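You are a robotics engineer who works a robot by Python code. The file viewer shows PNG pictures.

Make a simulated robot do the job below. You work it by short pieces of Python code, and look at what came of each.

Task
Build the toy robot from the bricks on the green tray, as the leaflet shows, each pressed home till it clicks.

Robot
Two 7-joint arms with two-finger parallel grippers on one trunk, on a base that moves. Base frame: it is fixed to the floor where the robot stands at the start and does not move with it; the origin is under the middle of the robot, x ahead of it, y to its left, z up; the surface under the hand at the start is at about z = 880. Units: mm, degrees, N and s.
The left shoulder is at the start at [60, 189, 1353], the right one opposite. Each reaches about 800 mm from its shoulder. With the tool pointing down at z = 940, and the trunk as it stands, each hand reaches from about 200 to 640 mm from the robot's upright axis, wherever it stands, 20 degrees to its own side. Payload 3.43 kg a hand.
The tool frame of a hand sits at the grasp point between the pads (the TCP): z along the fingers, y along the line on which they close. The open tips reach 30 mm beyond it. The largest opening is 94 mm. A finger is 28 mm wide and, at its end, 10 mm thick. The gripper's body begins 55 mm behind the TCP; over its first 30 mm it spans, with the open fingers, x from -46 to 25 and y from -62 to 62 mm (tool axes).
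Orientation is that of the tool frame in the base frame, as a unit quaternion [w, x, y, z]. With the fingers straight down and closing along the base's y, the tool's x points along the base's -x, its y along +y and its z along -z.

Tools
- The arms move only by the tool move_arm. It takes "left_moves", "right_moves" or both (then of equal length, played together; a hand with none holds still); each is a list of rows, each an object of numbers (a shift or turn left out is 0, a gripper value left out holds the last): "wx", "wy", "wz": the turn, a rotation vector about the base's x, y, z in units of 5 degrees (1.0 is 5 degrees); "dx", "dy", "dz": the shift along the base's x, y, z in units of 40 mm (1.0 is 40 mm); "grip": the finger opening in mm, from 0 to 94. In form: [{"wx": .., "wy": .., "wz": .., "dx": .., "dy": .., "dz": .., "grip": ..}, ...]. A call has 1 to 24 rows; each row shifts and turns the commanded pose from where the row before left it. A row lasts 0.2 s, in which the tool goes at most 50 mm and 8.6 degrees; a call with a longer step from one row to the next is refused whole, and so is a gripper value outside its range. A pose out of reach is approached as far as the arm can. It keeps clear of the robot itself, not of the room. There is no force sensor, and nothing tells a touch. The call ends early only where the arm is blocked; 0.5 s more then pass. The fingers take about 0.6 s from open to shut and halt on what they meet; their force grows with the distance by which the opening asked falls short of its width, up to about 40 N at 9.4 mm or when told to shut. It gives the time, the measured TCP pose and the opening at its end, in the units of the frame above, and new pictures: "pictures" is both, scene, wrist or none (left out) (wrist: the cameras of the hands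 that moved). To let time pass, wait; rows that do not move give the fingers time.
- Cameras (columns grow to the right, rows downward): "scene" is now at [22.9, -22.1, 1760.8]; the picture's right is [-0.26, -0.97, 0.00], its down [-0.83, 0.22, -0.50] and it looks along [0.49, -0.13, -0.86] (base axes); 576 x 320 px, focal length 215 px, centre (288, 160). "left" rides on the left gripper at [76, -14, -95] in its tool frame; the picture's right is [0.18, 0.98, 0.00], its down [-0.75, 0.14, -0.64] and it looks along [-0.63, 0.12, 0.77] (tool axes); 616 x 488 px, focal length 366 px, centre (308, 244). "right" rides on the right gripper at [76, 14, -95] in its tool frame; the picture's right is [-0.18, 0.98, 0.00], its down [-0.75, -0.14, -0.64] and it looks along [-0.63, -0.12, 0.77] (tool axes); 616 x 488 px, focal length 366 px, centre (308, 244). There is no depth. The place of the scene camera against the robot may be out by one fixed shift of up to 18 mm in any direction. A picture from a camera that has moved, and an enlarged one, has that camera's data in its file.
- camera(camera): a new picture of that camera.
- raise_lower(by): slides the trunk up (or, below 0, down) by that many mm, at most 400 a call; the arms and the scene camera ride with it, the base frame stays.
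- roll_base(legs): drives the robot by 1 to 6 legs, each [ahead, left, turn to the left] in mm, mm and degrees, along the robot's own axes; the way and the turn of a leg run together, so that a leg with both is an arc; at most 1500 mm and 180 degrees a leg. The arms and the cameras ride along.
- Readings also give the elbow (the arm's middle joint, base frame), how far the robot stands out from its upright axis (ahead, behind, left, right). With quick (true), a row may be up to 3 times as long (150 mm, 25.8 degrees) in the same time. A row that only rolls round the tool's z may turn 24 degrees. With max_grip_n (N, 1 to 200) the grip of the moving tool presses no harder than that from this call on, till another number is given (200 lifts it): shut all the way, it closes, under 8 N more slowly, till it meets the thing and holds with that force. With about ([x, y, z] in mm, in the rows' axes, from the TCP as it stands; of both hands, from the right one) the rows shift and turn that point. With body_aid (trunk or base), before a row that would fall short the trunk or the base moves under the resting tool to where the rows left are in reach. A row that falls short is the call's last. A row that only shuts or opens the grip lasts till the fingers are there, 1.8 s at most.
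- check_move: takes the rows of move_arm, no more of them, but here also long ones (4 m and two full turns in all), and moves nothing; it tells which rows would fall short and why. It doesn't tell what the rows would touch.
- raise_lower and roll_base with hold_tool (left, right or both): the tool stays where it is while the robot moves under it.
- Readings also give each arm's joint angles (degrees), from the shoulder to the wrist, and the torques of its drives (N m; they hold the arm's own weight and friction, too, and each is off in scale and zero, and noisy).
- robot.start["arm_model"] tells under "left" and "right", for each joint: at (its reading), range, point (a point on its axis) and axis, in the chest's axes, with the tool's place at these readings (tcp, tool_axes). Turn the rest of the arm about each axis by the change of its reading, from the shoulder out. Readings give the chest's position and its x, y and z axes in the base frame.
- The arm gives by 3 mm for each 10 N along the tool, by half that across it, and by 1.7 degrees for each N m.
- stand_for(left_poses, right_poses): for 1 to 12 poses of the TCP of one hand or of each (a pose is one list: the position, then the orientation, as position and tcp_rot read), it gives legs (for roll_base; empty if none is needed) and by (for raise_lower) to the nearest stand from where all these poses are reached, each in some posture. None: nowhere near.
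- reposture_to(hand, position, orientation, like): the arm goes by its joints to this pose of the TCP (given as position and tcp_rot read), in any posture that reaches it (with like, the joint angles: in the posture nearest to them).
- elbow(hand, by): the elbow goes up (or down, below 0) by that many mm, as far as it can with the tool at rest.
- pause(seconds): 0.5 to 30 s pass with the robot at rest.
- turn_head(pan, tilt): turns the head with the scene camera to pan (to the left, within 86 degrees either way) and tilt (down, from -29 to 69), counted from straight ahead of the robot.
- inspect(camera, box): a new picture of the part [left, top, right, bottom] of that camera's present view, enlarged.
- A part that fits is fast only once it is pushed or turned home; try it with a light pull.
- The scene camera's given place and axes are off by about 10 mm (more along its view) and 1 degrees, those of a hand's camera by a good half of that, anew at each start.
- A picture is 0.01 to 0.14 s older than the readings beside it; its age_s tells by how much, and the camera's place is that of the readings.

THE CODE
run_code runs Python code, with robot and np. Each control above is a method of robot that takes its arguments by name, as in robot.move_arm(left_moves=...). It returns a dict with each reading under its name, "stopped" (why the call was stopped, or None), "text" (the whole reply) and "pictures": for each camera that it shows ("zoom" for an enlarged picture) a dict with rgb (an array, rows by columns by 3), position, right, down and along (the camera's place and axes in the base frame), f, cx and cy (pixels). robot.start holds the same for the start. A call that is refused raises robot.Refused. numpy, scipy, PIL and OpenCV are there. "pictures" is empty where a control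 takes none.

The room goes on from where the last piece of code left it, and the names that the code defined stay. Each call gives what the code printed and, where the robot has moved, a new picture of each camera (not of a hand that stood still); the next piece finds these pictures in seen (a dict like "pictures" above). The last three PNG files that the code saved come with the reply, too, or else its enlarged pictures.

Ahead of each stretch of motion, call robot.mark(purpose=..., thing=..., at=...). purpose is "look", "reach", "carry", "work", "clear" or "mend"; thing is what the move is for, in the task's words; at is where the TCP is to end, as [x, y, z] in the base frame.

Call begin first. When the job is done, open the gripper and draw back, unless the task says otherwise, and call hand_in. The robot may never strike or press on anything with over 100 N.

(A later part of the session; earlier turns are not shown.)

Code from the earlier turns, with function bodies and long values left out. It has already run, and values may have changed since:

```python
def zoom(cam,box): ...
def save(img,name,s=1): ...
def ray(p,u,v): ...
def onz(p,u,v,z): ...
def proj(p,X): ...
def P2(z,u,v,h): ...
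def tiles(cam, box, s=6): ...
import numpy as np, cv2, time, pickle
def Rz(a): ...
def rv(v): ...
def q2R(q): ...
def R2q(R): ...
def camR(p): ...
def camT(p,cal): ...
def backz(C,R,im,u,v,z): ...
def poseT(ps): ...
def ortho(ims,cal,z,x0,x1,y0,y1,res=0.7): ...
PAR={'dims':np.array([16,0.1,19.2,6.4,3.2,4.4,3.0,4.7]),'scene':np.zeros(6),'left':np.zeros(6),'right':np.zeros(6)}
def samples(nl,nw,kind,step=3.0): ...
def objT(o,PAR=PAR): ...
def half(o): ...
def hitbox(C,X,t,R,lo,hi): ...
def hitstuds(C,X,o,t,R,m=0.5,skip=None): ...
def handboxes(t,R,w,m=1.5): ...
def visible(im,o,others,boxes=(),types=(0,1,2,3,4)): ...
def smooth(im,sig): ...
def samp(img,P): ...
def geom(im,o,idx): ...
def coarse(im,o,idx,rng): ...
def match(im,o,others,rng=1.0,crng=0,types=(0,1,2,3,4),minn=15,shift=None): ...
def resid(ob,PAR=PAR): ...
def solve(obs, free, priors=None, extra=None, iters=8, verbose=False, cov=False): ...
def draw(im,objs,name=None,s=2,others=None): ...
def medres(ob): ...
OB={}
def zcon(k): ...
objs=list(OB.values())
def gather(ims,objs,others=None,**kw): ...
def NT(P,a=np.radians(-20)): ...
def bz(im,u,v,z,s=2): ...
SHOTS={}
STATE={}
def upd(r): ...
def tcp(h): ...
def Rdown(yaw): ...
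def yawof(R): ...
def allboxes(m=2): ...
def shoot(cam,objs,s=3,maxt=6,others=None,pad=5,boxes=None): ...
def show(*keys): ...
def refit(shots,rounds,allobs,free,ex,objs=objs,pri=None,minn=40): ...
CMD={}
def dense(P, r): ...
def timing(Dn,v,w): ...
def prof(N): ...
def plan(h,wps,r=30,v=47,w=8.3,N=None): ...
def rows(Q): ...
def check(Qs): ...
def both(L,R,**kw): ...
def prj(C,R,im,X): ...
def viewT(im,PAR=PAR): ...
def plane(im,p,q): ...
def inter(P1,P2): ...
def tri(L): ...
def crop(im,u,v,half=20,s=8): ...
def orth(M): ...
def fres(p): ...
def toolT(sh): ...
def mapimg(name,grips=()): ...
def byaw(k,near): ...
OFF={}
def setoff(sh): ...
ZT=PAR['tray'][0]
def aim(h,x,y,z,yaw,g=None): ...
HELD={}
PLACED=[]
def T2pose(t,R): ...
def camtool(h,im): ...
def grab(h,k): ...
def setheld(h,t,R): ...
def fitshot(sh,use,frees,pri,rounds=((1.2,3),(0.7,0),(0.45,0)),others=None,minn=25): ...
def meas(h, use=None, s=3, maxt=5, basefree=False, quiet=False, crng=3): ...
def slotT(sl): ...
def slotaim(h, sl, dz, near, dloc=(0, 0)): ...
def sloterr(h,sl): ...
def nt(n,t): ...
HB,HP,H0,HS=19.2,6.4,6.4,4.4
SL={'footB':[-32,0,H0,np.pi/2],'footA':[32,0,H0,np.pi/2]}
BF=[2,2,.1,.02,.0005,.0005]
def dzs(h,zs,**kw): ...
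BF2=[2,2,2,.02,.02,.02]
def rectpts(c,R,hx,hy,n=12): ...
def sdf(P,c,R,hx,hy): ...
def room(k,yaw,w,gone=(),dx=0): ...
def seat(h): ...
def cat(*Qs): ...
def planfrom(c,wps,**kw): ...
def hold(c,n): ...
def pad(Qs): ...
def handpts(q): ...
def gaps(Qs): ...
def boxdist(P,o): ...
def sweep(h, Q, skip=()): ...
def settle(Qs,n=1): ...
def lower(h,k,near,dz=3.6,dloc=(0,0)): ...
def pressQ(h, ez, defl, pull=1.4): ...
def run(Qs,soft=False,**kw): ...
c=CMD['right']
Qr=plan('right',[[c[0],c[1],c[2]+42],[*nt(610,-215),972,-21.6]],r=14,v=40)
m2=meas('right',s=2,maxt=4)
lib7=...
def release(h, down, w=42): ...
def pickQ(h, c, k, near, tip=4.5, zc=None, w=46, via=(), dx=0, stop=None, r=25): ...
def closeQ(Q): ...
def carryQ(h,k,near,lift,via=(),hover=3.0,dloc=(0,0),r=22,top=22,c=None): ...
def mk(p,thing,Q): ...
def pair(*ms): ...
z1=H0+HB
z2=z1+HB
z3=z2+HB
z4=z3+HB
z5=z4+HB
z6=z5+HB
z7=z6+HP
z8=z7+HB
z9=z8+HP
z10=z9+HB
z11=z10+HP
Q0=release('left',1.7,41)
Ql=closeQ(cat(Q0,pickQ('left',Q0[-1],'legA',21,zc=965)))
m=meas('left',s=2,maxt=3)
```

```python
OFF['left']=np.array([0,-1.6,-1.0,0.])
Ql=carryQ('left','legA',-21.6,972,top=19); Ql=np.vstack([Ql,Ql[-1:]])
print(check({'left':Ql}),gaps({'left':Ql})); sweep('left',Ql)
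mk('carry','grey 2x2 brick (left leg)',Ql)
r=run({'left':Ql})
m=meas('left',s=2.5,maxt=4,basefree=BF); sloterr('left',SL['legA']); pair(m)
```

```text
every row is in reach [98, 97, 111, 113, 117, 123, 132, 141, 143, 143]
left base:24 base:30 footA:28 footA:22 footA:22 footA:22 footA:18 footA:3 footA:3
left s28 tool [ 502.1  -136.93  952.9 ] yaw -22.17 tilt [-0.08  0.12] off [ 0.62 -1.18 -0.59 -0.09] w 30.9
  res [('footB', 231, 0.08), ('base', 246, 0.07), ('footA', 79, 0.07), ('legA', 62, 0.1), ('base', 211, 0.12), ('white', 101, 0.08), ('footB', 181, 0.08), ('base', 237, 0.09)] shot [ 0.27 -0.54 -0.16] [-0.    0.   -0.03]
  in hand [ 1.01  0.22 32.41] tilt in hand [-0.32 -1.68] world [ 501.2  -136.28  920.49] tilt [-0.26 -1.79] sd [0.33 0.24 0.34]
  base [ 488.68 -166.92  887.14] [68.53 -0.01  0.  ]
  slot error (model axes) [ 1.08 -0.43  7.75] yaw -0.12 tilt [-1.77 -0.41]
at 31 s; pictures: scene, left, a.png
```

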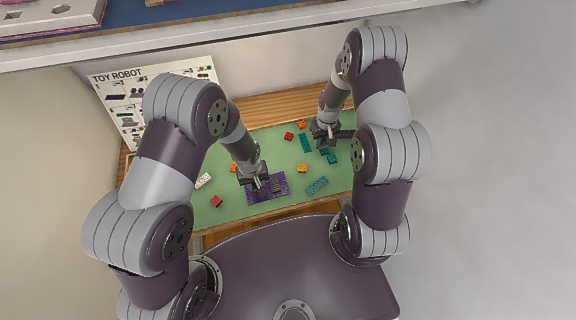

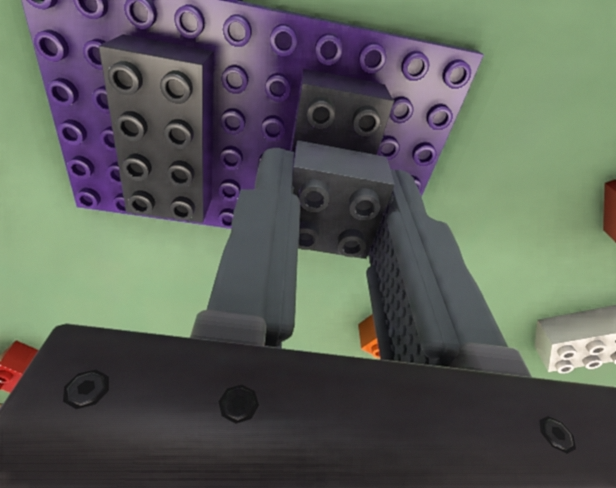

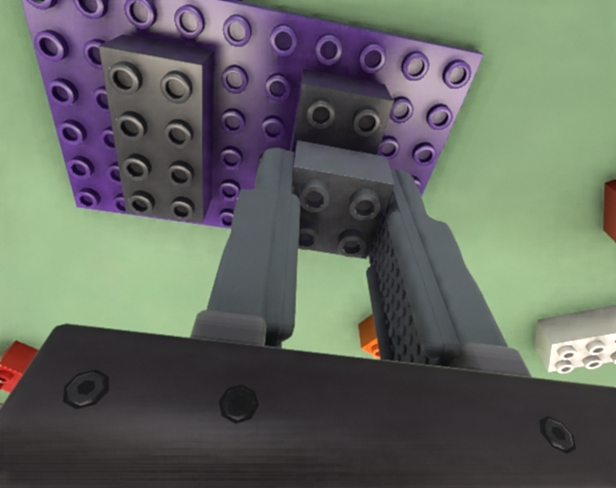

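```python
src=open('/workdir/lib2.py').read()
src=src[src.index('def shoot'):src.index('def show')]
src=src.replace("    if pts:\n        pts=np.concatenate(pts); n0=len(pts)\n","""    if pts:
        pts=np.concatenate(pts); n0=len(pts)
        kk=HELD[cam]['name'] if cam in HELD else FOCUS.get(cam)
        if kk:
            idx=np.where(visible(full,OB[kk],others or objs))[0]
            if len(idx)>10:
                q=geom(full,OB[kk],idx)[0]; cc=(q.min(0)+q.max(0))/2
                x0=float(np.clip(cc[0]-tw/2,0,W-tw)); y0=float(np.clip(min(cc[1]-th/2,max(q[:,1].max()+8-th,0)) if np.ptp(q[:,1])<th-16 else cc[1]-th/2,0,H-th))
                z=zoom(cam,[x0,y0,x0+tw,y0+th]); z.update(cam=cam,shot=key,boxes=bx); ims.append(z)
                pts=pts[~((pts[:,0]>x0+pad)&(pts[:,0]<x0+tw-pad)&(pts[:,1]>y0+pad)&(pts[:,1]<y0+th-pad))]
""")
FOCUS={}
open('/workdir/lib2b.py','w').write(src); exec(src)
m=meas('left',s=2.5,maxt=4,basefree=BF); sloterr('left',SL['legA'])
Ql=lower('left','legA',-21.6)
mk('work','grey 2x2 brick (left leg)',Ql)
r=run({'left':Ql})
m=meas('left',s=2.5,maxt=4,basefree=BF); sloterr('left',SL['legA']); draw(m['ims'][0],objs,'a.png',1)
```

```text
left s29 tool [ 502.26 -136.84  952.87] yaw -22.16 tilt [-0.08  0.1 ] off [ 0.78 -1.09 -0.62 -0.09] w 30.9
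  res [('footA', 78, 0.08), ('legA', 106, 0.06), ('base', 160, 0.11), ('footB', 228, 0.07), ('base', 214, 0.07), ('footA', 81, 0.07), ('legA', 43, 0.04), ('base', 259, 0.13), ('white', 107, 0.08)] shot [ 0.43 -0.43 -0.19] [-0.02  0.01 -0.03]
  in hand [ 1.07  0.27 32.35] tilt in hand [-0.53 -1.89] world [ 501.32 -136.13  920.53] tilt [-0.14 -2.05] sd [0.3  0.22 0.18]
  base [ 488.85 -166.85  887.15] [68.54 -0.    0.  ]
  slot error (model axes) [ 1.15 -0.37  7.78] yaw 0.08 tilt [-1.96 -0.62]
left s30 tool [ 501.08 -138.9   949.37] yaw -22.12 tilt [-0.05  0.18] off [ 0.42 -2.27  0.06  0.03] w 30.9
  res [('footA', 72, 0.08), ('legA', 103, 0.08), ('base', 159, 0.13), ('footB', 222, 0.08), ('base', 202, 0.05), ('footA', 72, 0.1), ('legA', 45, 0.07), ('base', 253, 0.12), ('white', 115, 0.08)] shot [ 0.6   1.35 -0.02] [0.04 0.03 0.04]
  in hand [ 1.02  0.42 32.47] tilt in hand [-0.71 -2.13] world [ 500.26 -138.02  916.91] tilt [-0.09 -2.42] sd [0.3  0.23 0.19]
  base [ 488.41 -167.1   887.17] [68.55 -0.   -0.01]
  slot error (model axes) [-0.61 -0.4   4.14] yaw 0.24 tilt [-2.28 -0.8 ]
at 32 s; pictures: scene, left, a.png
```

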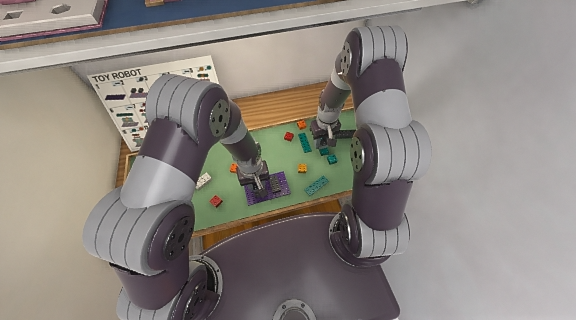

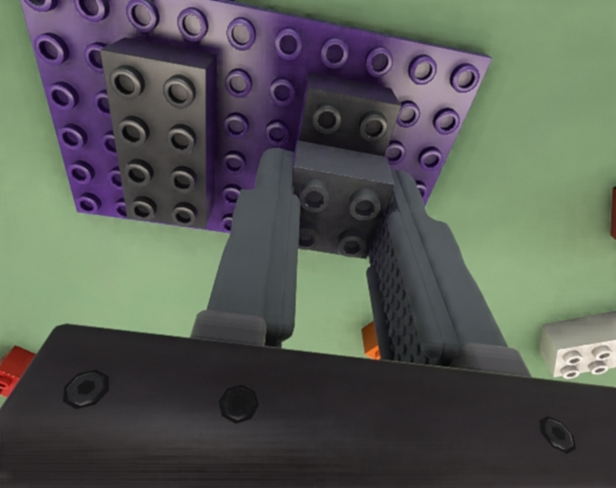

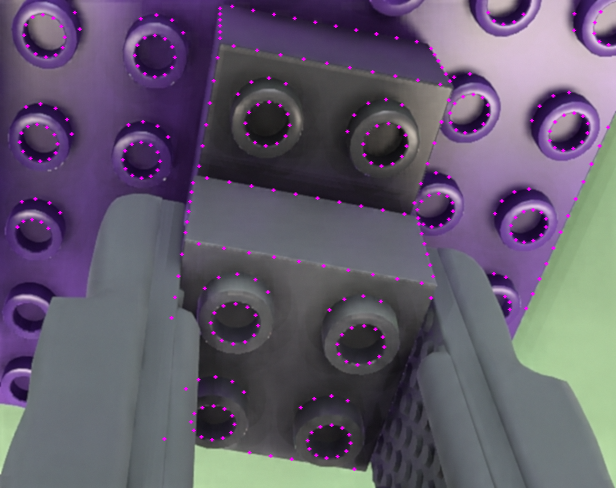

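```python
def handboxes(t,R,w,m=1.5):
    B=[]
    for s in (-1,1):
        for (x0,x1,y0,y1,z0,z1) in ((-14,14,0.3,9.3,2,30),(-15,15,-1.6,9.3,2,15),(-16,16,-1.8,16,-60,2)):
            ys=sorted([s*(w/2+y0-(m-1)*0.6),s*(w/2+y1+m)])
            B.append((t,R,np.array([x0-m,ys[0],z0]),np.array([x1+m,ys[1],z1+m])))
    B.append((t,R,np.array([-46,-70,-85.]),np.array([25,70,-55.])))
    return B
src=open('/workdir/lib5b.py').read().replace("+(1.5 if h in HELD else 0)","+(0.6 if h in HELD else 0)"); exec(src)
def nudge(h,dx,dy,dyaw=0,dz=0):
    d=poseT(PAR['base'])[1]@np.array([dx,dy,0]); return CMD[h]+[d[0],d[1],dz,dyaw,0]
c1=nudge('left',0.75,0.35)
Ql=np.array([CMD['left'],c1]+[c1+[0,0,z,0,0] for z in (-3,-7,-10.5)])
mk('work','grey 2x2 brick (left leg)',Ql)
r=run({'left':Ql},soft=True)
m=meas('left',s=2.5,maxt=4,basefree=BF); sloterr('left',SL['legA']); draw(m['ims'][0],objs,'a.png',1)
```

```text
left s31 tool [ 501.62 -138.32  945.23] yaw -21.91 tilt [-0.2  -0.22] off [ 1.01 -2.52  6.42  0.25] w 30.8
  res [('footA', 81, 0.11), ('legA', 96, 0.07), ('base', 163, 0.13), ('footB', 231, 0.07), ('base', 202, 0.06), ('footA', 75, 0.1), ('legA', 42, 0.05), ('base', 227, 0.12), ('white', 98, 0.08)] shot [ 0.03  1.2  -0.07] [ 0.03 -0.01  0.05]
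  in hand [ 0.92  0.43 32.59] tilt in hand [-0.52 -1.51] world [ 500.81 -137.71  912.63] tilt [ 0.12 -1.37] sd [0.3  0.23 0.19]
  base [ 488.94 -167.6   887.18] [68.55  0.   -0.  ]
  slot error (model axes) [ 0.16 -0.11 -0.15] yaw 0.03 tilt [-1.23 -0.62]
at 33 s; pictures: scene, left, a.png
```

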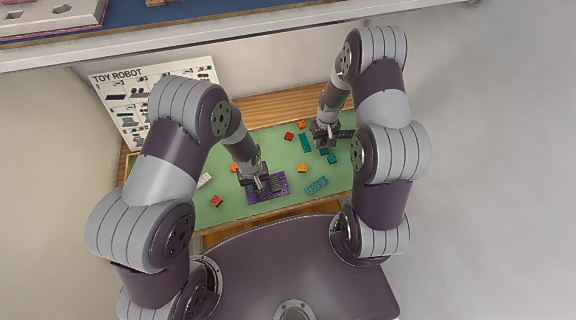

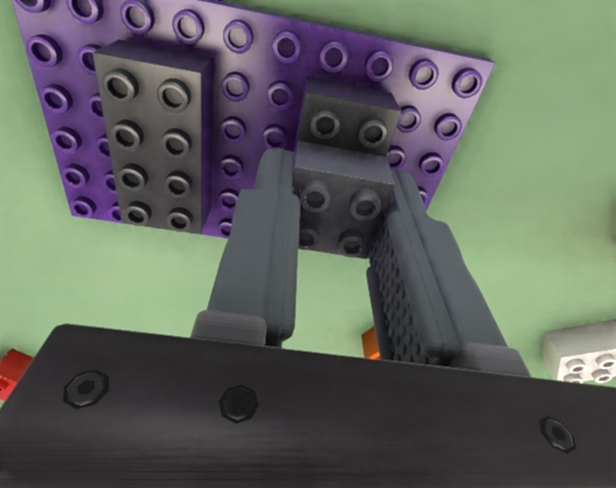

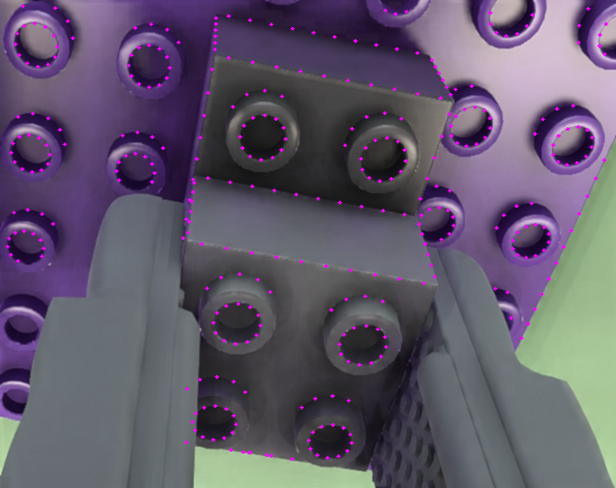

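```python
def pullQ(h,defl,more=0,pull=1.5):
    c=CMD[h].copy(); zs=([-more] if more else [])+[defl*0.5,defl+pull*0.3,defl+pull]
    return np.array([c]+[c+[0,0,z,0,0] for z in zs])
Ql=pullQ('left',7.0,2.5); mk('work','grey 2x2 brick (left leg)',Ql)
r=run({'left':Ql},soft=True)
m=meas('left',s=2.5,maxt=4,basefree=BF2); sloterr('left',SL['legA']); draw(m['ims'][0],objs,'a.png',1)
```

```text
left s32 tool [ 501.19 -137.36  946.02] yaw -22.07 tilt [-0.13  0.1 ] off [ 0.58 -1.57 -1.29  0.09] w 30.7
  res [('footA', 78, 0.11), ('legA', 98, 0.08), ('base', 166, 0.12), ('footB', 229, 0.07), ('base', 201, 0.05), ('footA', 73, 0.08), ('legA', 41, 0.03), ('base', 230, 0.11), ('white', 118, 0.08)] shot [-0.18  0.53 -0.99] [-0.01  0.04  0.03]
  in hand [ 0.96  0.38 32.45] tilt in hand [-0.62 -1.15] world [ 500.36 -136.6   913.57] tilt [ 0.27 -1.4 ] sd [0.4  0.27 0.33]
  base [ 488.41 -166.3   888.02] [68.35  0.37 -0.1 ]
  slot error (model axes) [ 0.19 -0.13 -0.26] yaw 0.03 tilt [-0.82 -0.72]
at 34 s; pictures: scene, a.png
```

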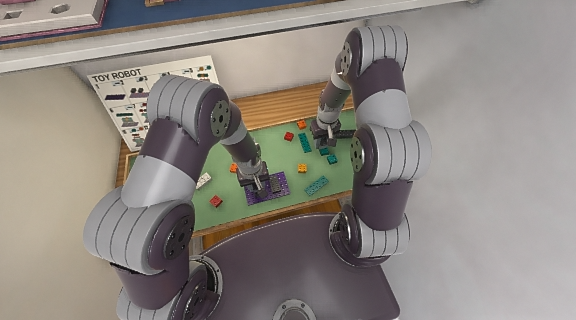

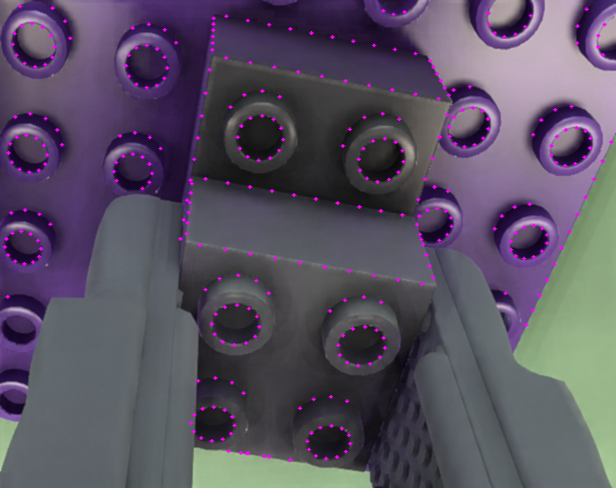

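```python
def prof(N):
    i=np.arange(N); tail=np.interp(N-i,[1,2,3,4],[0.14,0.45,0.8,1]); return np.minimum(np.minimum(1,(i+1)/2.0),tail)
OFF['left']=np.array([0.3,-1.5,-0.8,0.])
Q0=release('left',1.2,41)
Ql=cat(Q0,pickQ('left',Q0[-1],'tealA',-66,zc=984,w=44,via=[[*nt(620,300),984,-48]],r=30))
Qr=cat(hold(CMD['right'],4),carryQ('right','legB',-21.6,None,via=[[*nt(560,-100),978]],top=22,r=40))
Q=settle({'left':Ql,'right':Qr},0)
print(check(Q),gaps(Q)); sweep('left',Q['left'],skip=['tealA']); sweep('right',Q['right'])
mk('carry','grey 2x2 brick (right leg)',Qr)
r=run(Q); show()
m=meas('right',s=2.5,maxt=4,basefree=BF); sloterr('right',SL['legB'])
FOCUS['left']='tealA'; m2=meas('left',s=2,maxt=3); t,R=toolT(m2); print((PAR['tealA'][:3]-t)@R); pair(m,m2)
```

```text
every row is in reach [143, 143, 143, 144, 170, 182, 177, 176, 180, 187, 203, 239, 281, 323, 345, 345, 345]
left footA:-1 footA:-1 legA:3 legA:5 legA:17 legA:43 white:43 white:43 white:42 white:41 tealB:35 tealB:32 tealB:28 tealB:28 tealB:30 tealB:28
right beam:30 beam:30 beam:30 beam:30 beam:31 yellow:33 yellow:34 yellow:35 footB:28 footB:25 footB:9 footB:3 footB:3 footB:3 footB:3 footB:3
left [838.  151.1 921.3] yaw -65.76 tilt [ 0.35 -0.09] w 42.7 j [24.3, 65.5, 10.9, 57.9, 0.0, 45.4, -68.3] elbow [615.6, 143.2, 1292.4]
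right [ 478.3 -197.   951.6] yaw -21.20 tilt [-0.2   0.15] w 30.9 j [-26.5, 24.7, 35.1, 109.4, 1.2, 10.9, 24.9] elbow [392.5, -204.7, 1416.7]
t 38.7 base [184.0, -25.0, -21.6] chest [187.7, -25.1, 1222.3]
right s33 tool [ 477.33 -196.17  952.14] yaw -21.15 tilt [-0.18  0.24] off [-0.83  0.39  0.62  0.04] w 30.9
  res [('footB', 87, 0.1), ('legB', 96, 0.08), ('base', 188, 0.13), ('footA', 99, 0.13), ('legA', 139, 0.09), ('base', 229, 0.1), ('plateB', 95, 0.04), ('beam', 33, 0.05), ('yellow', 133, 0.03), ('footB', 84, 0.08), ('legB', 34, 0.03), ('base', 262, 0.14)] shot [ 0.04 -0.15 -0.78] [ 0.01  0.02 -0.1 ]
  in hand [ 0.11 -0.43 31.96] tilt in hand [-0.49  0.2 ] world [ 476.97 -196.4   920.18] tilt [ 0.72 -0.23] sd [0.11 0.14 0.18]
  base [ 488.45 -166.03  887.11] [68.26  0.02  0.01]
  slot error (model axes) [-0.45 -0.58  7.49] yaw 0.27 tilt [ 0.07 -0.73]
left s34 tool [838.01 151.64 921.47] yaw -65.67 tilt [ 0.22 -0.04] off [ 0.51 -1.74 -0.99  0.03] w 42.7
  res [('tealA', 120, 0.04), ('tealA', 27, 0.03), ('tealB', 85, 0.03)] shot [1.03 0.25 0.57] [-0.08  0.03  0.13]
[ 0.38043607 -0.20268758 34.31111664]
at 39 s; pictures: scene, right, left, a.png
```

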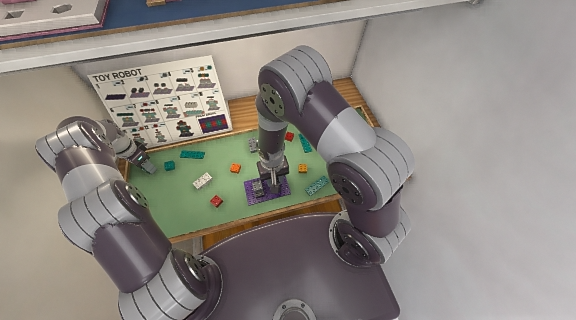

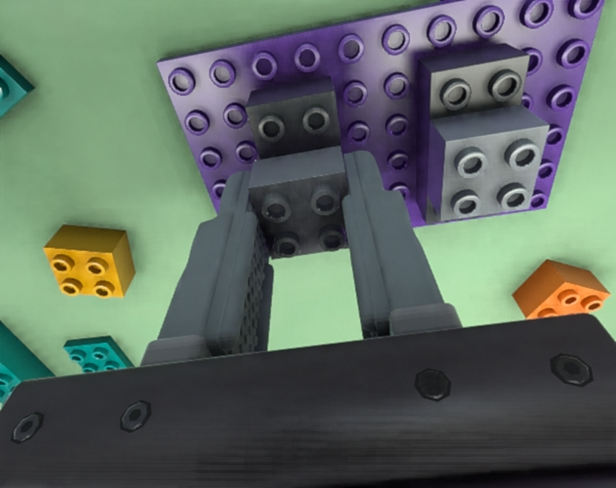

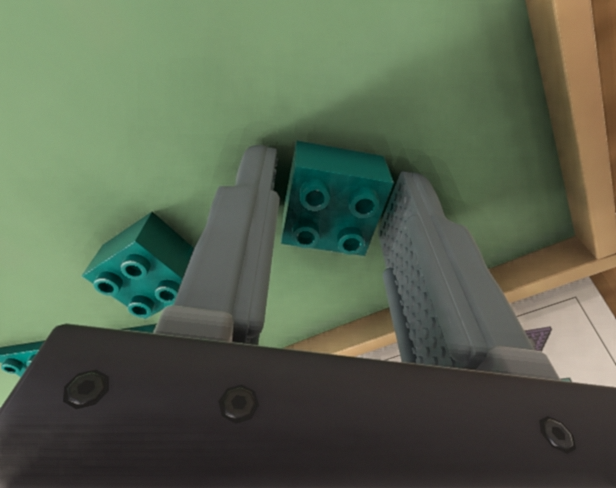

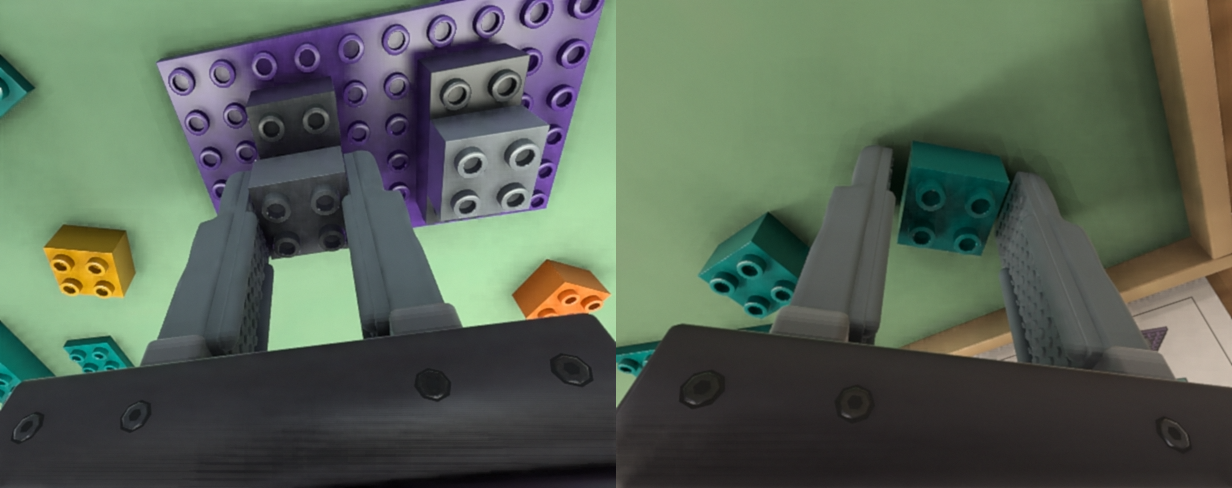

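```python
def audit(shs,names=None):
    # free 6-DoF fit of each set piece in shots of the present model pose; offsets from its nominal seat
    names=names or ['base']+PLACED; tb,Rb=poseT(PAR['base']); tmp=[]
    for k in names:
        o=OB[k]; t,R=objT(o); PAR['au_'+k]=T2pose(t,R); tmp.append(dict(name=k,nl=o['nl'],nw=o['nw'],kind=o['kind'],pose='au_'+k))
    oth=tmp+[o for o in objs if o['name'] not in names]
    pri={o['pose']:(PAR[o['pose']].copy(),[2,2,2,.02,.02,.02]) for o in tmp}
    for rg in (1.0,0.6,0.4):
        obs=[ob for sh in shs for ob in gather(sh['ims'],tmp,others=oth,rng=rg,minn=25)]
        sd=solve(obs,{o['pose']:range(6) for o in tmp},pri,iters=8,cov=True)
    for o in tmp:
        k=o['name']; L=[ob for ob in obs if ob['o']['name']==k]
        if not L: continue
        t,R=objT(o); t0,R0=objT(OB[k]); E=R0.T@R
        print('  %-8s'%k,((t-t0)@Rb).round(2),'yaw %.2f'%np.degrees(np.arctan2(E[1,0]-E[0,1],E[0,0]+E[1,1])),'tilt',np.degrees((Rb.T@R)[:2,2]).round(2),'sd z %.2f'%sd[o['pose']][2],'n',sum(len(ob['m']) for ob in L),'res %.2f'%np.mean([medres(ob) for ob in L]))
audit([m]); audit([SHOTS['s33']],['base'])
scs=shoot('scene',[OB[k] for k in ['base']+PLACED],6,1,others=objs); save(scs['ims'][0]['rgb'],'a.png',2)
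draw(m['ims'][1],objs,'b.png',2)
```

```text
base     [-0.01  0.04  0.01] yaw 0.07 tilt [-0.05 -0.02] sd z 0.05 n 680 res 0.12
  footB    [0.21 0.18 0.49] yaw 0.13 tilt [-0.1  -0.01] sd z 0.23 n 172 res 0.07
  footA    [ 0.51 -0.17 -1.12] yaw 0.17 tilt [-0.34 -0.58] sd z 0.26 n 99 res 0.08
  legA     [-0.07  0.12  0.31] yaw -0.16 tilt [-0.54  0.01] sd z 0.16 n 140 res 0.04
  base     [-0.01  0.04  0.01] yaw 0.07 tilt [-0.05 -0.01] sd z 0.05 n 679 res 0.12
at 39 s; pictures: a.png, b.png
```

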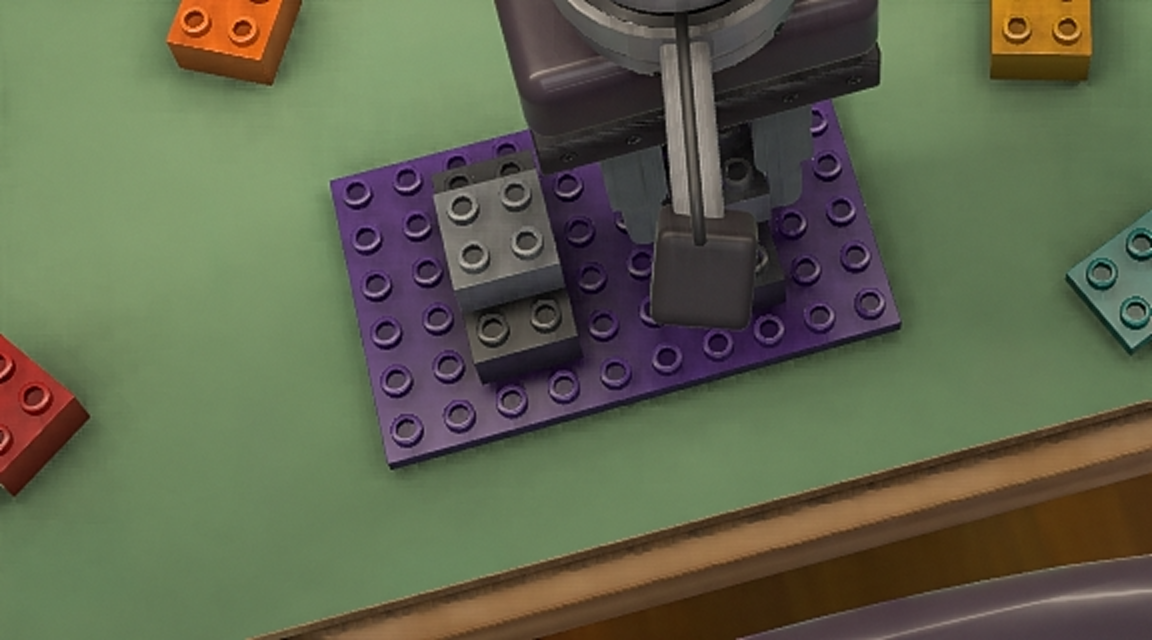

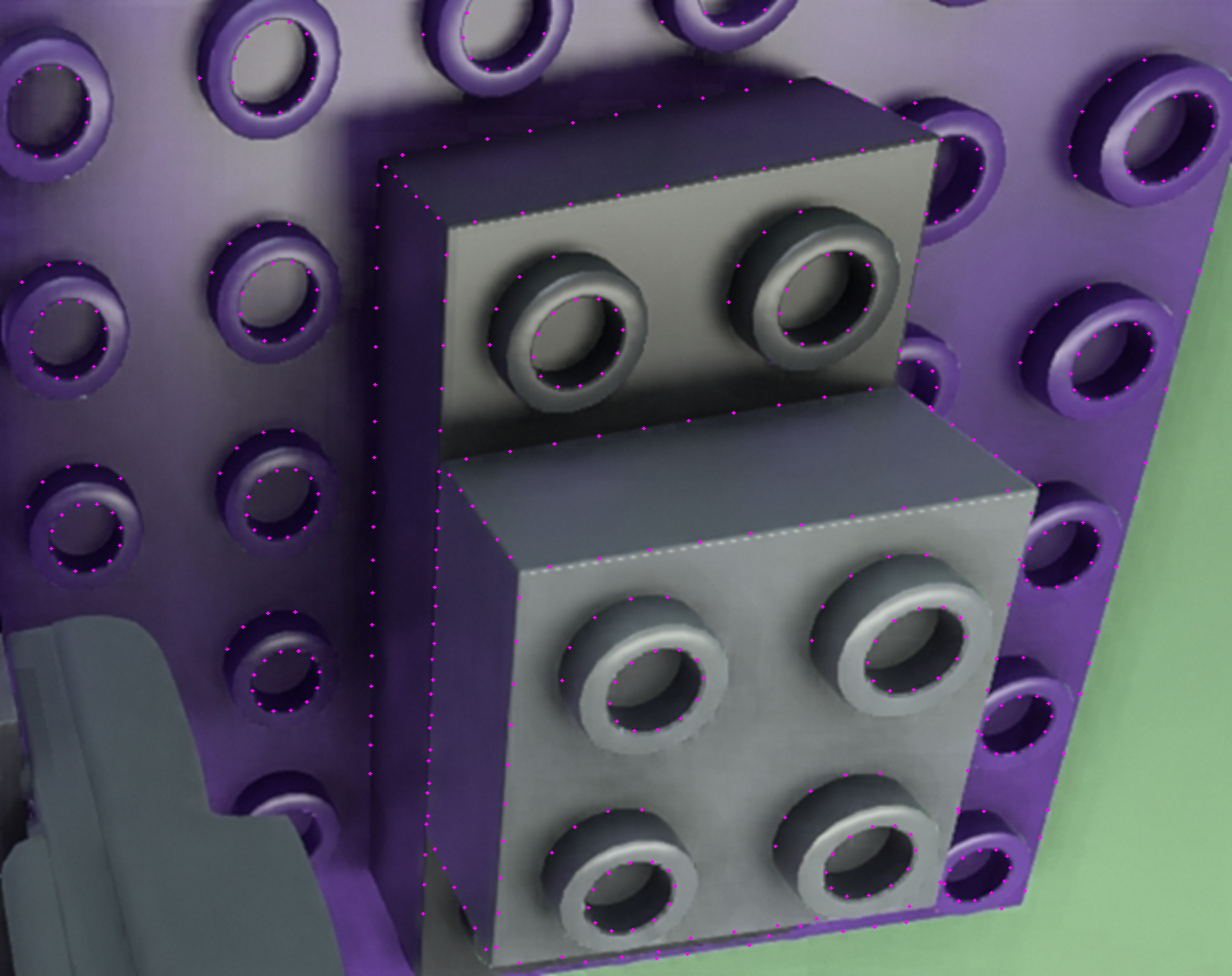

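```python
Qr=lower('right','legB',-21.6); c=CMD['left']; Ql=np.array([c,[*c[:4],0]])
mk('work','grey 2x2 brick (right leg)',Qr)
r=run({'left':Ql,'right':Qr}); grab('left','tealA'); FOCUS={}
m=meas('right',s=2.5,maxt=4,basefree=BF); sloterr('right',SL['legB'])
m2=meas('left',s=2,maxt=2); pair(m,m2)
```

```text
right s36 tool [ 476.81 -195.25  948.32] yaw -21.74 tilt [-0.22  0.18] off [-0.89  0.54  0.69 -0.28] w 30.9
  res [('footB', 75, 0.09), ('legB', 100, 0.06), ('base', 186, 0.13), ('footA', 89, 0.13), ('legA', 89, 0.05), ('base', 236, 0.13), ('plateB', 56, 0.04), ('yellow', 133, 0.03), ('orangeA', 60, 0.03), ('legA', 91, 0.08), ('base', 49, 0.06)] shot [-0.01 -1.26  0.3 ] [-0.06  0.03 -0.12]
  in hand [ 0.05 -0.43 31.88] tilt in hand [-0.01  0.23] world [ 476.47 -195.53  916.44] tilt [0.32 0.03] sd [0.12 0.15 0.2 ]
  base [ 488.51 -166.16  887.03] [68.26  0.06  0.  ]
  slot error (model axes) [0.28 0.32 3.84] yaw -0.28 tilt [ 0.2  -0.26]
left s37 tool [837.27 151.46 921.55] yaw -65.68 tilt [ 0.   -0.15] off [-0.23 -1.92 -0.91  0.02] w 30.8
  res [('tealA', 95, 0.06), ('tealB', 124, 0.03)] shot [-0.16  0.28 -0.72] [ 0.01  0.   -0.01]
  in hand [ 0.01  0.04 34.1 ] tilt in hand [-0.23  0.18] world [837.3  151.4  887.45] tilt [0.26 0.02] sd [0.2  0.24 0.3 ]
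at 39 s; pictures: scene, right, left, a.png
```

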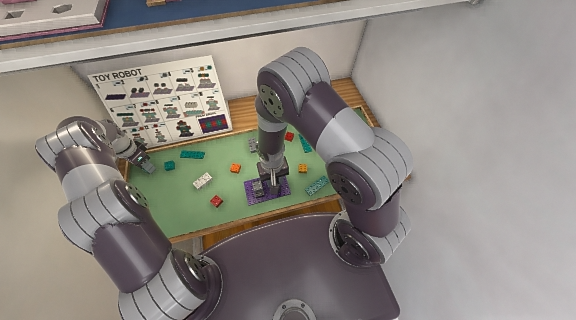

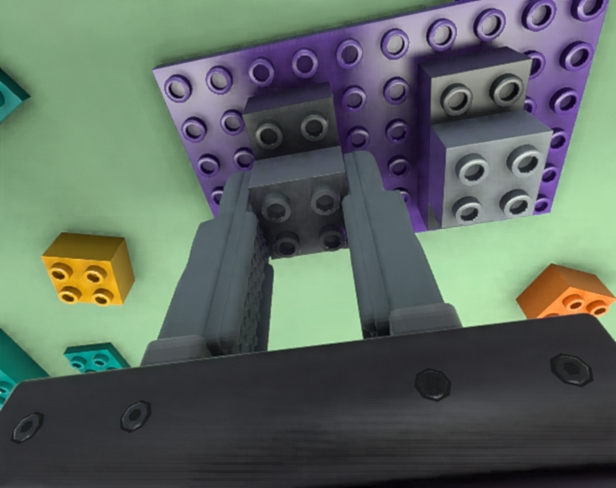

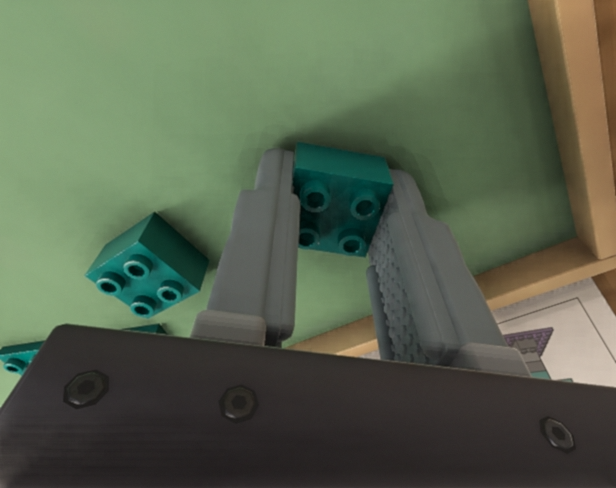

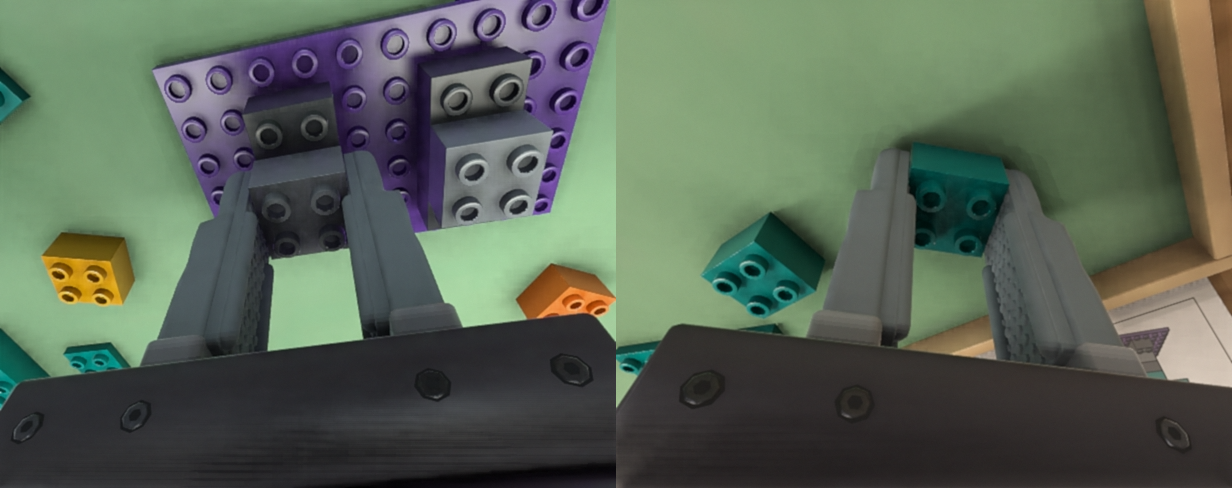

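```python
Qr=pressQ('right',3.8,8.0)
c=CMD['left']; Ql=plan('left',[[c[0],c[1],966],[*nt(590,290),1005,-111.6]],r=22,v=43)
print(check({'left':Ql}),gaps({'left':Ql,'right':Qr})); sweep('left',Ql)
mk('work','grey 2x2 brick (right leg)',Qr)
r=run({'left':Ql,'right':Qr},soft=True); show()
m=meas('right',s=2.5,maxt=4,basefree=BF2); sloterr('right',SL['legB']); pair(m)
```

```text
every row is in reach [345, 345, 324, 292, 260, 231, 202, 181, 169, 166]
left tealB:33 tealB:32 tealB:30 tealB:33 tealB:41 white:54 white:54 white:56 white:59
left [ 654.9   47.2 1002.9] yaw -111.86 tilt [0.19 0.13] w 30.8 j [8.3, 23.3, 27.9, 104.3, -0.3, 24.1, -98.1] elbow [512.7, 80.8, 1440.9]
right [ 477.9 -195.   945. ] yaw -21.79 tilt [-0.2   0.16] w 30.9 j [-26.8, 25.8, 35.5, 108.7, 0.9, 10.2, 26.0] elbow [396.3, -202.9, 1411.9]
t 42.3 base [184.0, -25.0, -21.6] chest [186.7, -24.9, 1222.4]
right s38 tool [ 476.46 -195.43  945.58] yaw -21.69 tilt [-0.24  0.18] off [-1.24  0.36  0.35 -0.23] w 30.9
  res [('footB', 74, 0.09), ('legB', 97, 0.06), ('base', 177, 0.12), ('footA', 96, 0.11), ('legA', 84, 0.05), ('base', 227, 0.12), ('plateB', 57, 0.04), ('yellow', 133, 0.03), ('orangeA', 60, 0.03), ('legA', 99, 0.06), ('base', 41, 0.03)] shot [ 0.06  0.2  -0.3 ] [-0.09 -0.03 -0.01]
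  in hand [ 0.07 -0.4  31.81] tilt in hand [0.11 0.15] world [ 476.11 -195.68  913.77] tilt [ 0.2 -0. ] sd [0.13 0.16 0.21]
  base [ 487.87 -165.96  888.14] [68.24  0.31  0.1 ]
  slot error (model axes) [ 0.16 -0.01  0.16] yaw -0.13 tilt [0.32 0.02]
at 42 s; pictures: scene, left, a.png
```

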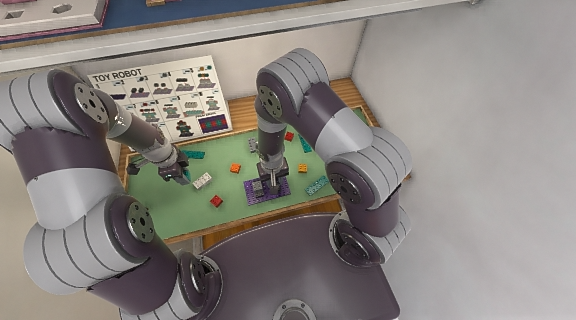

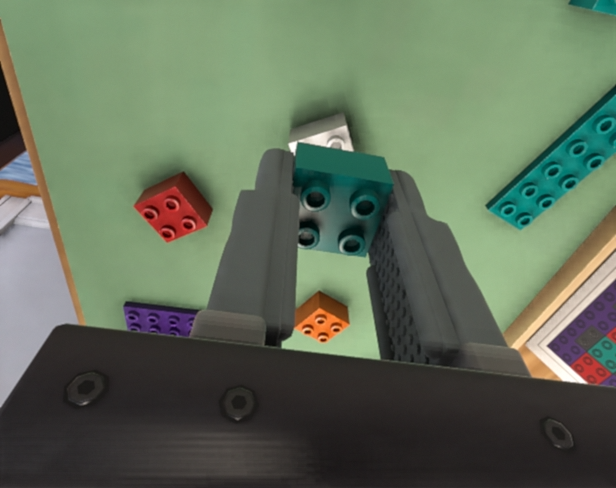

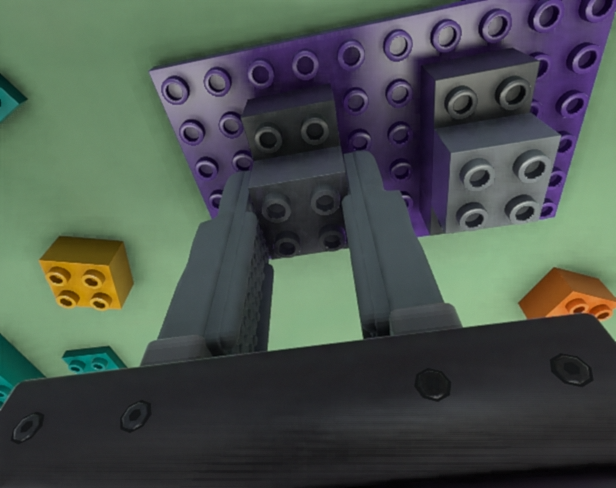

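```python
OFF['right']=np.array([-1.1,0.6,0.7,-0.15])
Q0=release('right',1.2,42)
Qr=cat(Q0,pickQ('right',Q0[-1],'hip',55,zc=982,w=42,via=[[*nt(590,-180),982,15]],r=30))
print(check({'right':Qr}),gaps({'right':Qr})); sweep('right',Qr,skip=['hip'])
mk('reach','dark grey 2x6 brick (hip)',Qr)
r=run({'right':Qr}); show()
FOCUS={'right':'hip'}; m=meas('right',s=2,maxt=3); t,R=toolT(m); print((PAR['hip'][:3]-t)@R); draw(m['ims'][0],objs,'a.png',1)
```

```text
every row is in reach [166, 166, 166, 166, 198, 237, 276, 317, 356, 393, 430, 467, 505, 528, 529, 529]
right footB:-1 footB:-1 legB:4 legB:5 legB:17 yellow:42 yellow:42 beam:41 beam:37 beam:34 beam:32 beam:42 beam:66 beam:78 beam:78
left [ 654.9   44.7 1003.9] yaw -111.86 tilt [0.35 0.1 ] w 30.8 j [8.2, 23.2, 27.9, 104.4, -0.3, 24.1, -98.0] elbow [509.7, 82.9, 1443.6]
right [ 480.4 -570.   922. ] yaw 55.03 tilt [-0.11  0.2 ] w 41.8 j [26.6, 51.8, 21.0, 73.7, 0.1, 33.5, -103.4] elbow [362.8, -436.9, 1334.8]
t 46.2 base [184.0, -25.0, -21.6] chest [186.5, -27.7, 1223.4]
right s39 tool [ 480.85 -571.75  921.7 ] yaw 55.04 tilt [-0.21  0.22] off [-0.95 -0.29  0.74 -0.02] w 41.8
  res [('hip', 250, 0.04), ('tealC', 43, 0.04), ('hip', 121, 0.05)] shot [-0.49 -0.7  -0.51] [ 0.07  0.06 -0.  ]
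[-0.6116523   0.45551159 34.54258866]
at 46 s; pictures: scene, right, a.png
```

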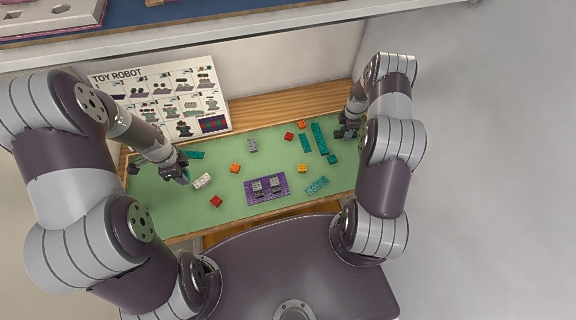

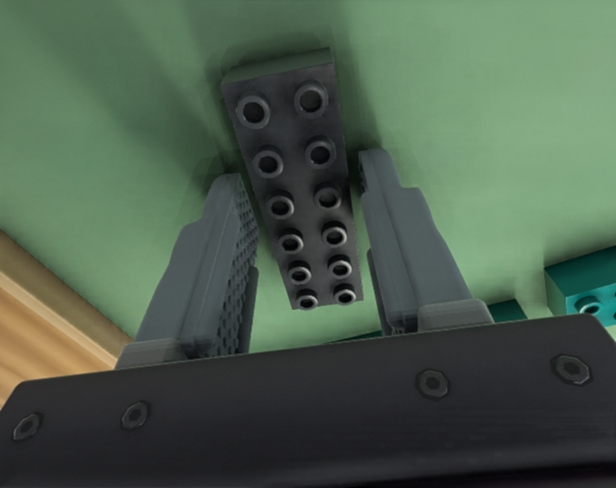

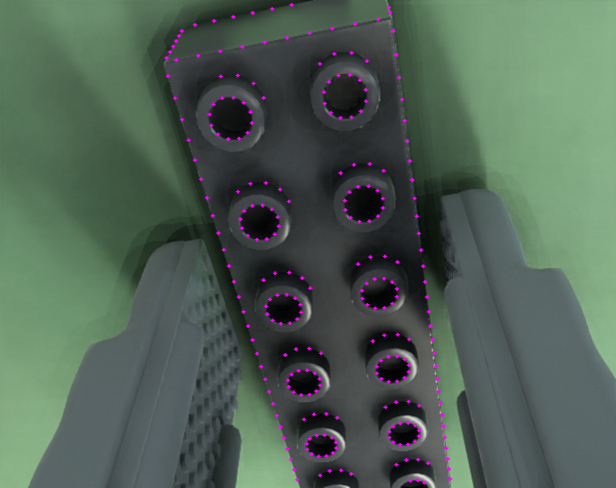

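```python
def take(h,k,other=None):
    c=CMD[h]; Qs={h:np.array([c,[*c[:4],0]])}
    r=run(Qs); grab(h,k); FOCUS.pop(h,None)
    m=meas(h,s=2,maxt=2)
    assert 29<STATE[h+'_width']<32
    return m
m=take('right','hip')
Qr=carryQ('right','hip',68.3,965,via=[[*nt(560,-120),994]],top=20,r=28)
print(check({'right':Qr}),gaps({'right':Qr})); sweep('right',Qr)
mk('carry','dark grey 2x6 brick (hip)',Qr)
r=run({'right':Qr})
m=meas('right',s=2,maxt=4,basefree=BF); sloterr('right',SL['hip']); draw(m['full'],objs,'a.png',2)
```

```text
right s40 tool [ 480.81 -571.39  921.31] yaw 55.04 tilt [-0.23  0.22] off [-0.99  0.06  0.35 -0.02] w 30.8
  res [('hip', 217, 0.05), ('tealC', 42, 0.03), ('hip', 96, 0.04)] shot [-0.49  0.06 -0.68] [-0.    0.02 -0.  ]
  in hand [-0.72 -0.49 34.24] tilt in hand [-0.22  0.76] world [ 481.49 -570.95  887.07] tilt [-0.27  0.4 ] sd [0.17 0.41 0.31]
every row is in reach [529, 528, 502, 464, 426, 387, 349, 312, 274, 237, 199, 167, 157, 157]
right beam:48 beam:33 beam:26 beam:30 beam:35 tealC:40 yellow:44 legB:37 legB:23 legB:23 legA:23 legA:9 legA:3
right s41 tool [ 485.81 -166.01  973.22] yaw 68.26 tilt [-0.18  0.22] off [-2.33  0.5  -0.03  0.01] w 30.8
  res [('footB', 56, 0.09), ('base', 161, 0.05), ('hip', 222, 0.04), ('footB', 119, 0.1), ('legB', 32, 0.05), ('base', 238, 0.06), ('hip', 169, 0.04), ('hip', 138, 0.03)] shot [ 0.1  -0.22 -0.19] [ 0.19 -0.02 -0.  ]
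  in hand [-0.71 -0.47 34.29] tilt in hand [-0.24  0.6 ] world [ 486.41 -165.39  938.93] tilt [-0.29  0.23] sd [0.66 0.65 0.14]
  base [ 487.04 -164.21  887.16] [68.26 -0.03  0.  ]
  slot error (model axes) [-1.36  0.14  6.96] yaw -0.08 tilt [0.08 0.35]
at 51 s; pictures: scene, right, a.png
```

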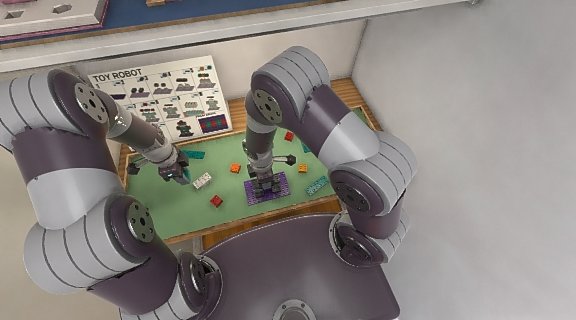

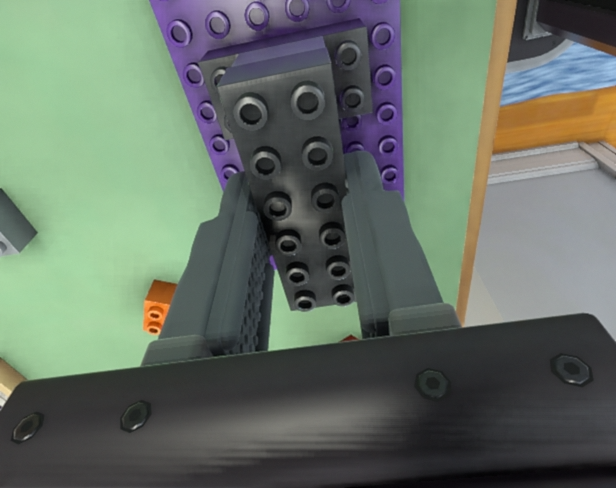

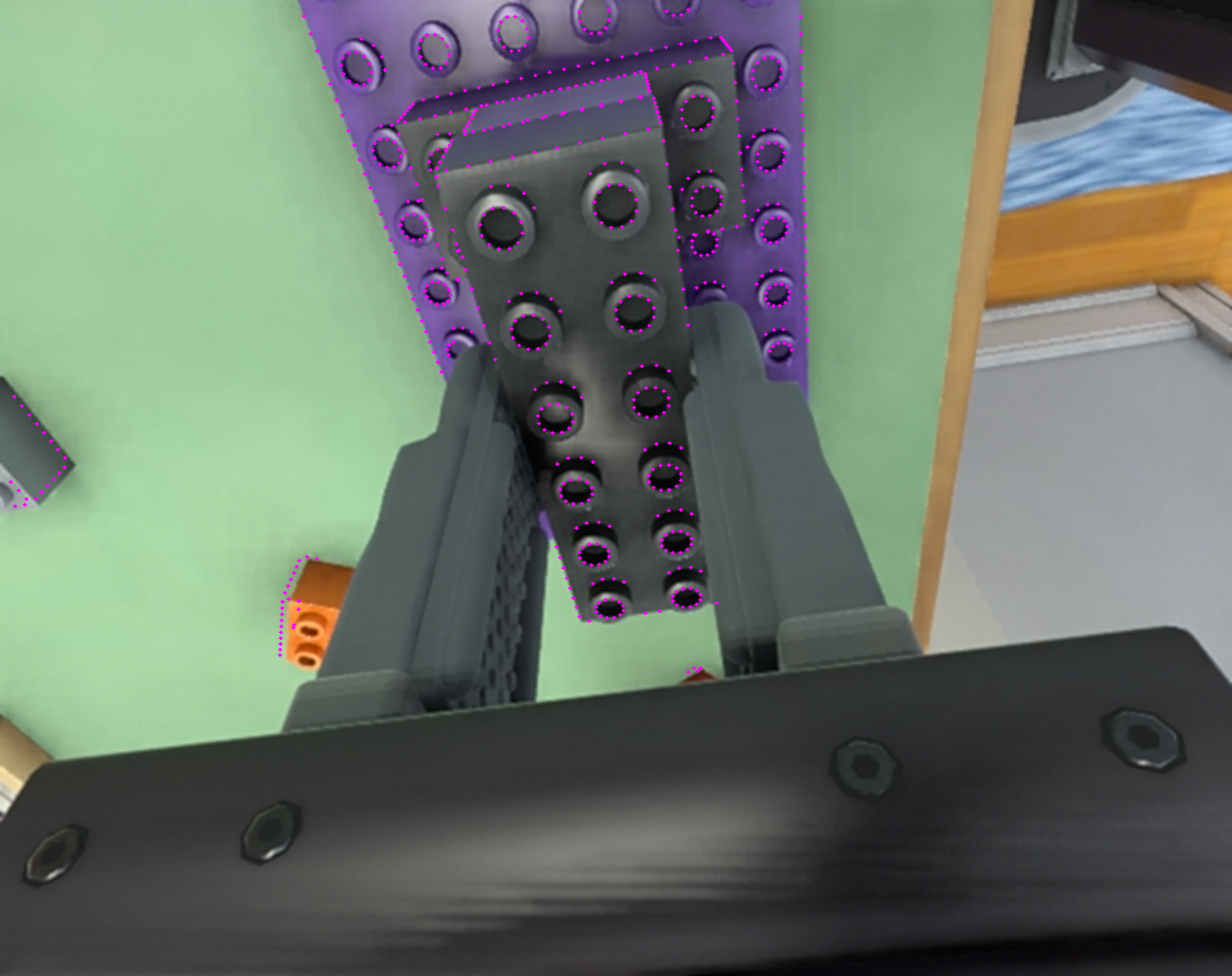

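```python
BF=[.8,.8,.1,.01,.0005,.0005]; BF2=[1,1,2,.01,.02,.02]
Qr=lower('right','hip',68.3)
mk('work','dark grey 2x6 brick (hip)',Qr)
r=run({'right':Qr})
m=meas('right',s=2,maxt=4,basefree=BF); sloterr('right',SL['hip']); draw(m['ims'][0],objs,'a.png',1)
```

```text
right s42 tool [ 486.22 -165.51  970.  ] yaw 68.18 tilt [-0.17  0.27] off [-2.44 -0.34  0.11 -0.14] w 30.8
  res [('footB', 57, 0.09), ('base', 161, 0.05), ('hip', 223, 0.05), ('footB', 119, 0.1), ('legB', 32, 0.06), ('base', 239, 0.06), ('hip', 169, 0.06), ('hip', 138, 0.03)] shot [ 0.01  0.33 -1.09] [ 0.13 -0.04  0.  ]
  in hand [-0.81 -0.49 34.39] tilt in hand [-0.15  0.62] world [ 486.88 -164.78  935.6 ] tilt [-0.35  0.1 ] sd [0.53 0.52 0.13]
  base [ 487.02 -164.68  887.18] [68.36 -0.02  0.01]
  slot error (model axes) [-0.16  0.09  3.62] yaw -0.25 tilt [-0.06  0.36]
at 51 s; pictures: scene, right, a.png
```

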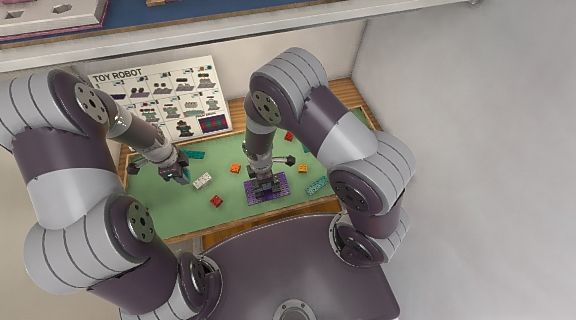

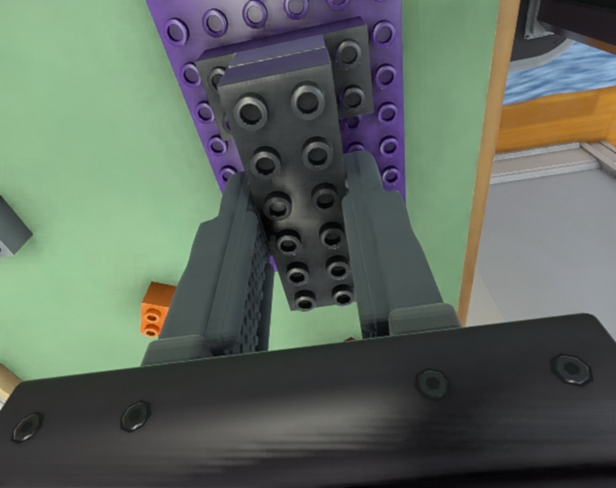

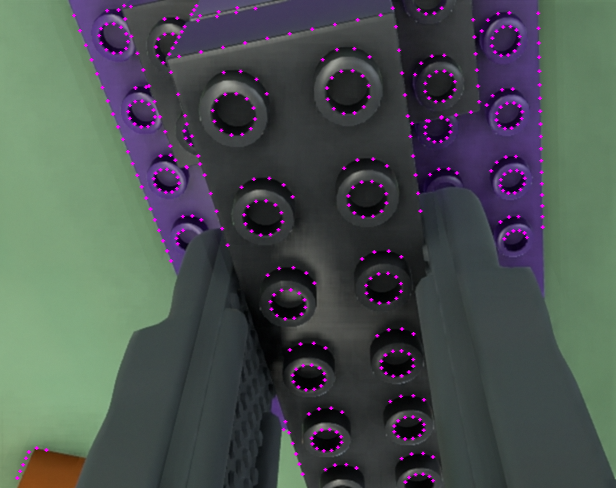

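```python
Qr=pressQ('right',3.6,10.0)
mk('work','dark grey 2x6 brick (hip)',Qr)
r=run({'right':Qr},soft=True)
m=meas('right',s=2,maxt=4,basefree=BF2); sloterr('right',SL['hip']); draw(m['ims'][0],objs,'a.png',1)
```

```text
right s43 tool [ 486.64 -165.    967.83] yaw 68.21 tilt [-0.24  0.02] off [-2.02  0.17  0.14 -0.11] w 30.8
  res [('footB', 62, 0.1), ('base', 156, 0.05), ('hip', 223, 0.04), ('footB', 123, 0.1), ('legB', 32, 0.03), ('base', 234, 0.06), ('hip', 169, 0.05), ('hip', 137, 0.03)] shot [-0.01  0.13 -0.22] [0. 0. 0.]
  in hand [-0.69 -0.46 34.25] tilt in hand [-0.21  0.56] world [ 487.18 -164.51  933.58] tilt [-0.2   0.38] sd [0.57 0.57 0.65]
  base [ 487.05 -164.93  888.84] [68.2  -0.45  0.11]
  slot error (model axes) [ 0.08 -0.02 -0.07] yaw -0.05 tilt [-0.18  0.26]
at 53 s; pictures: scene, a.png
```

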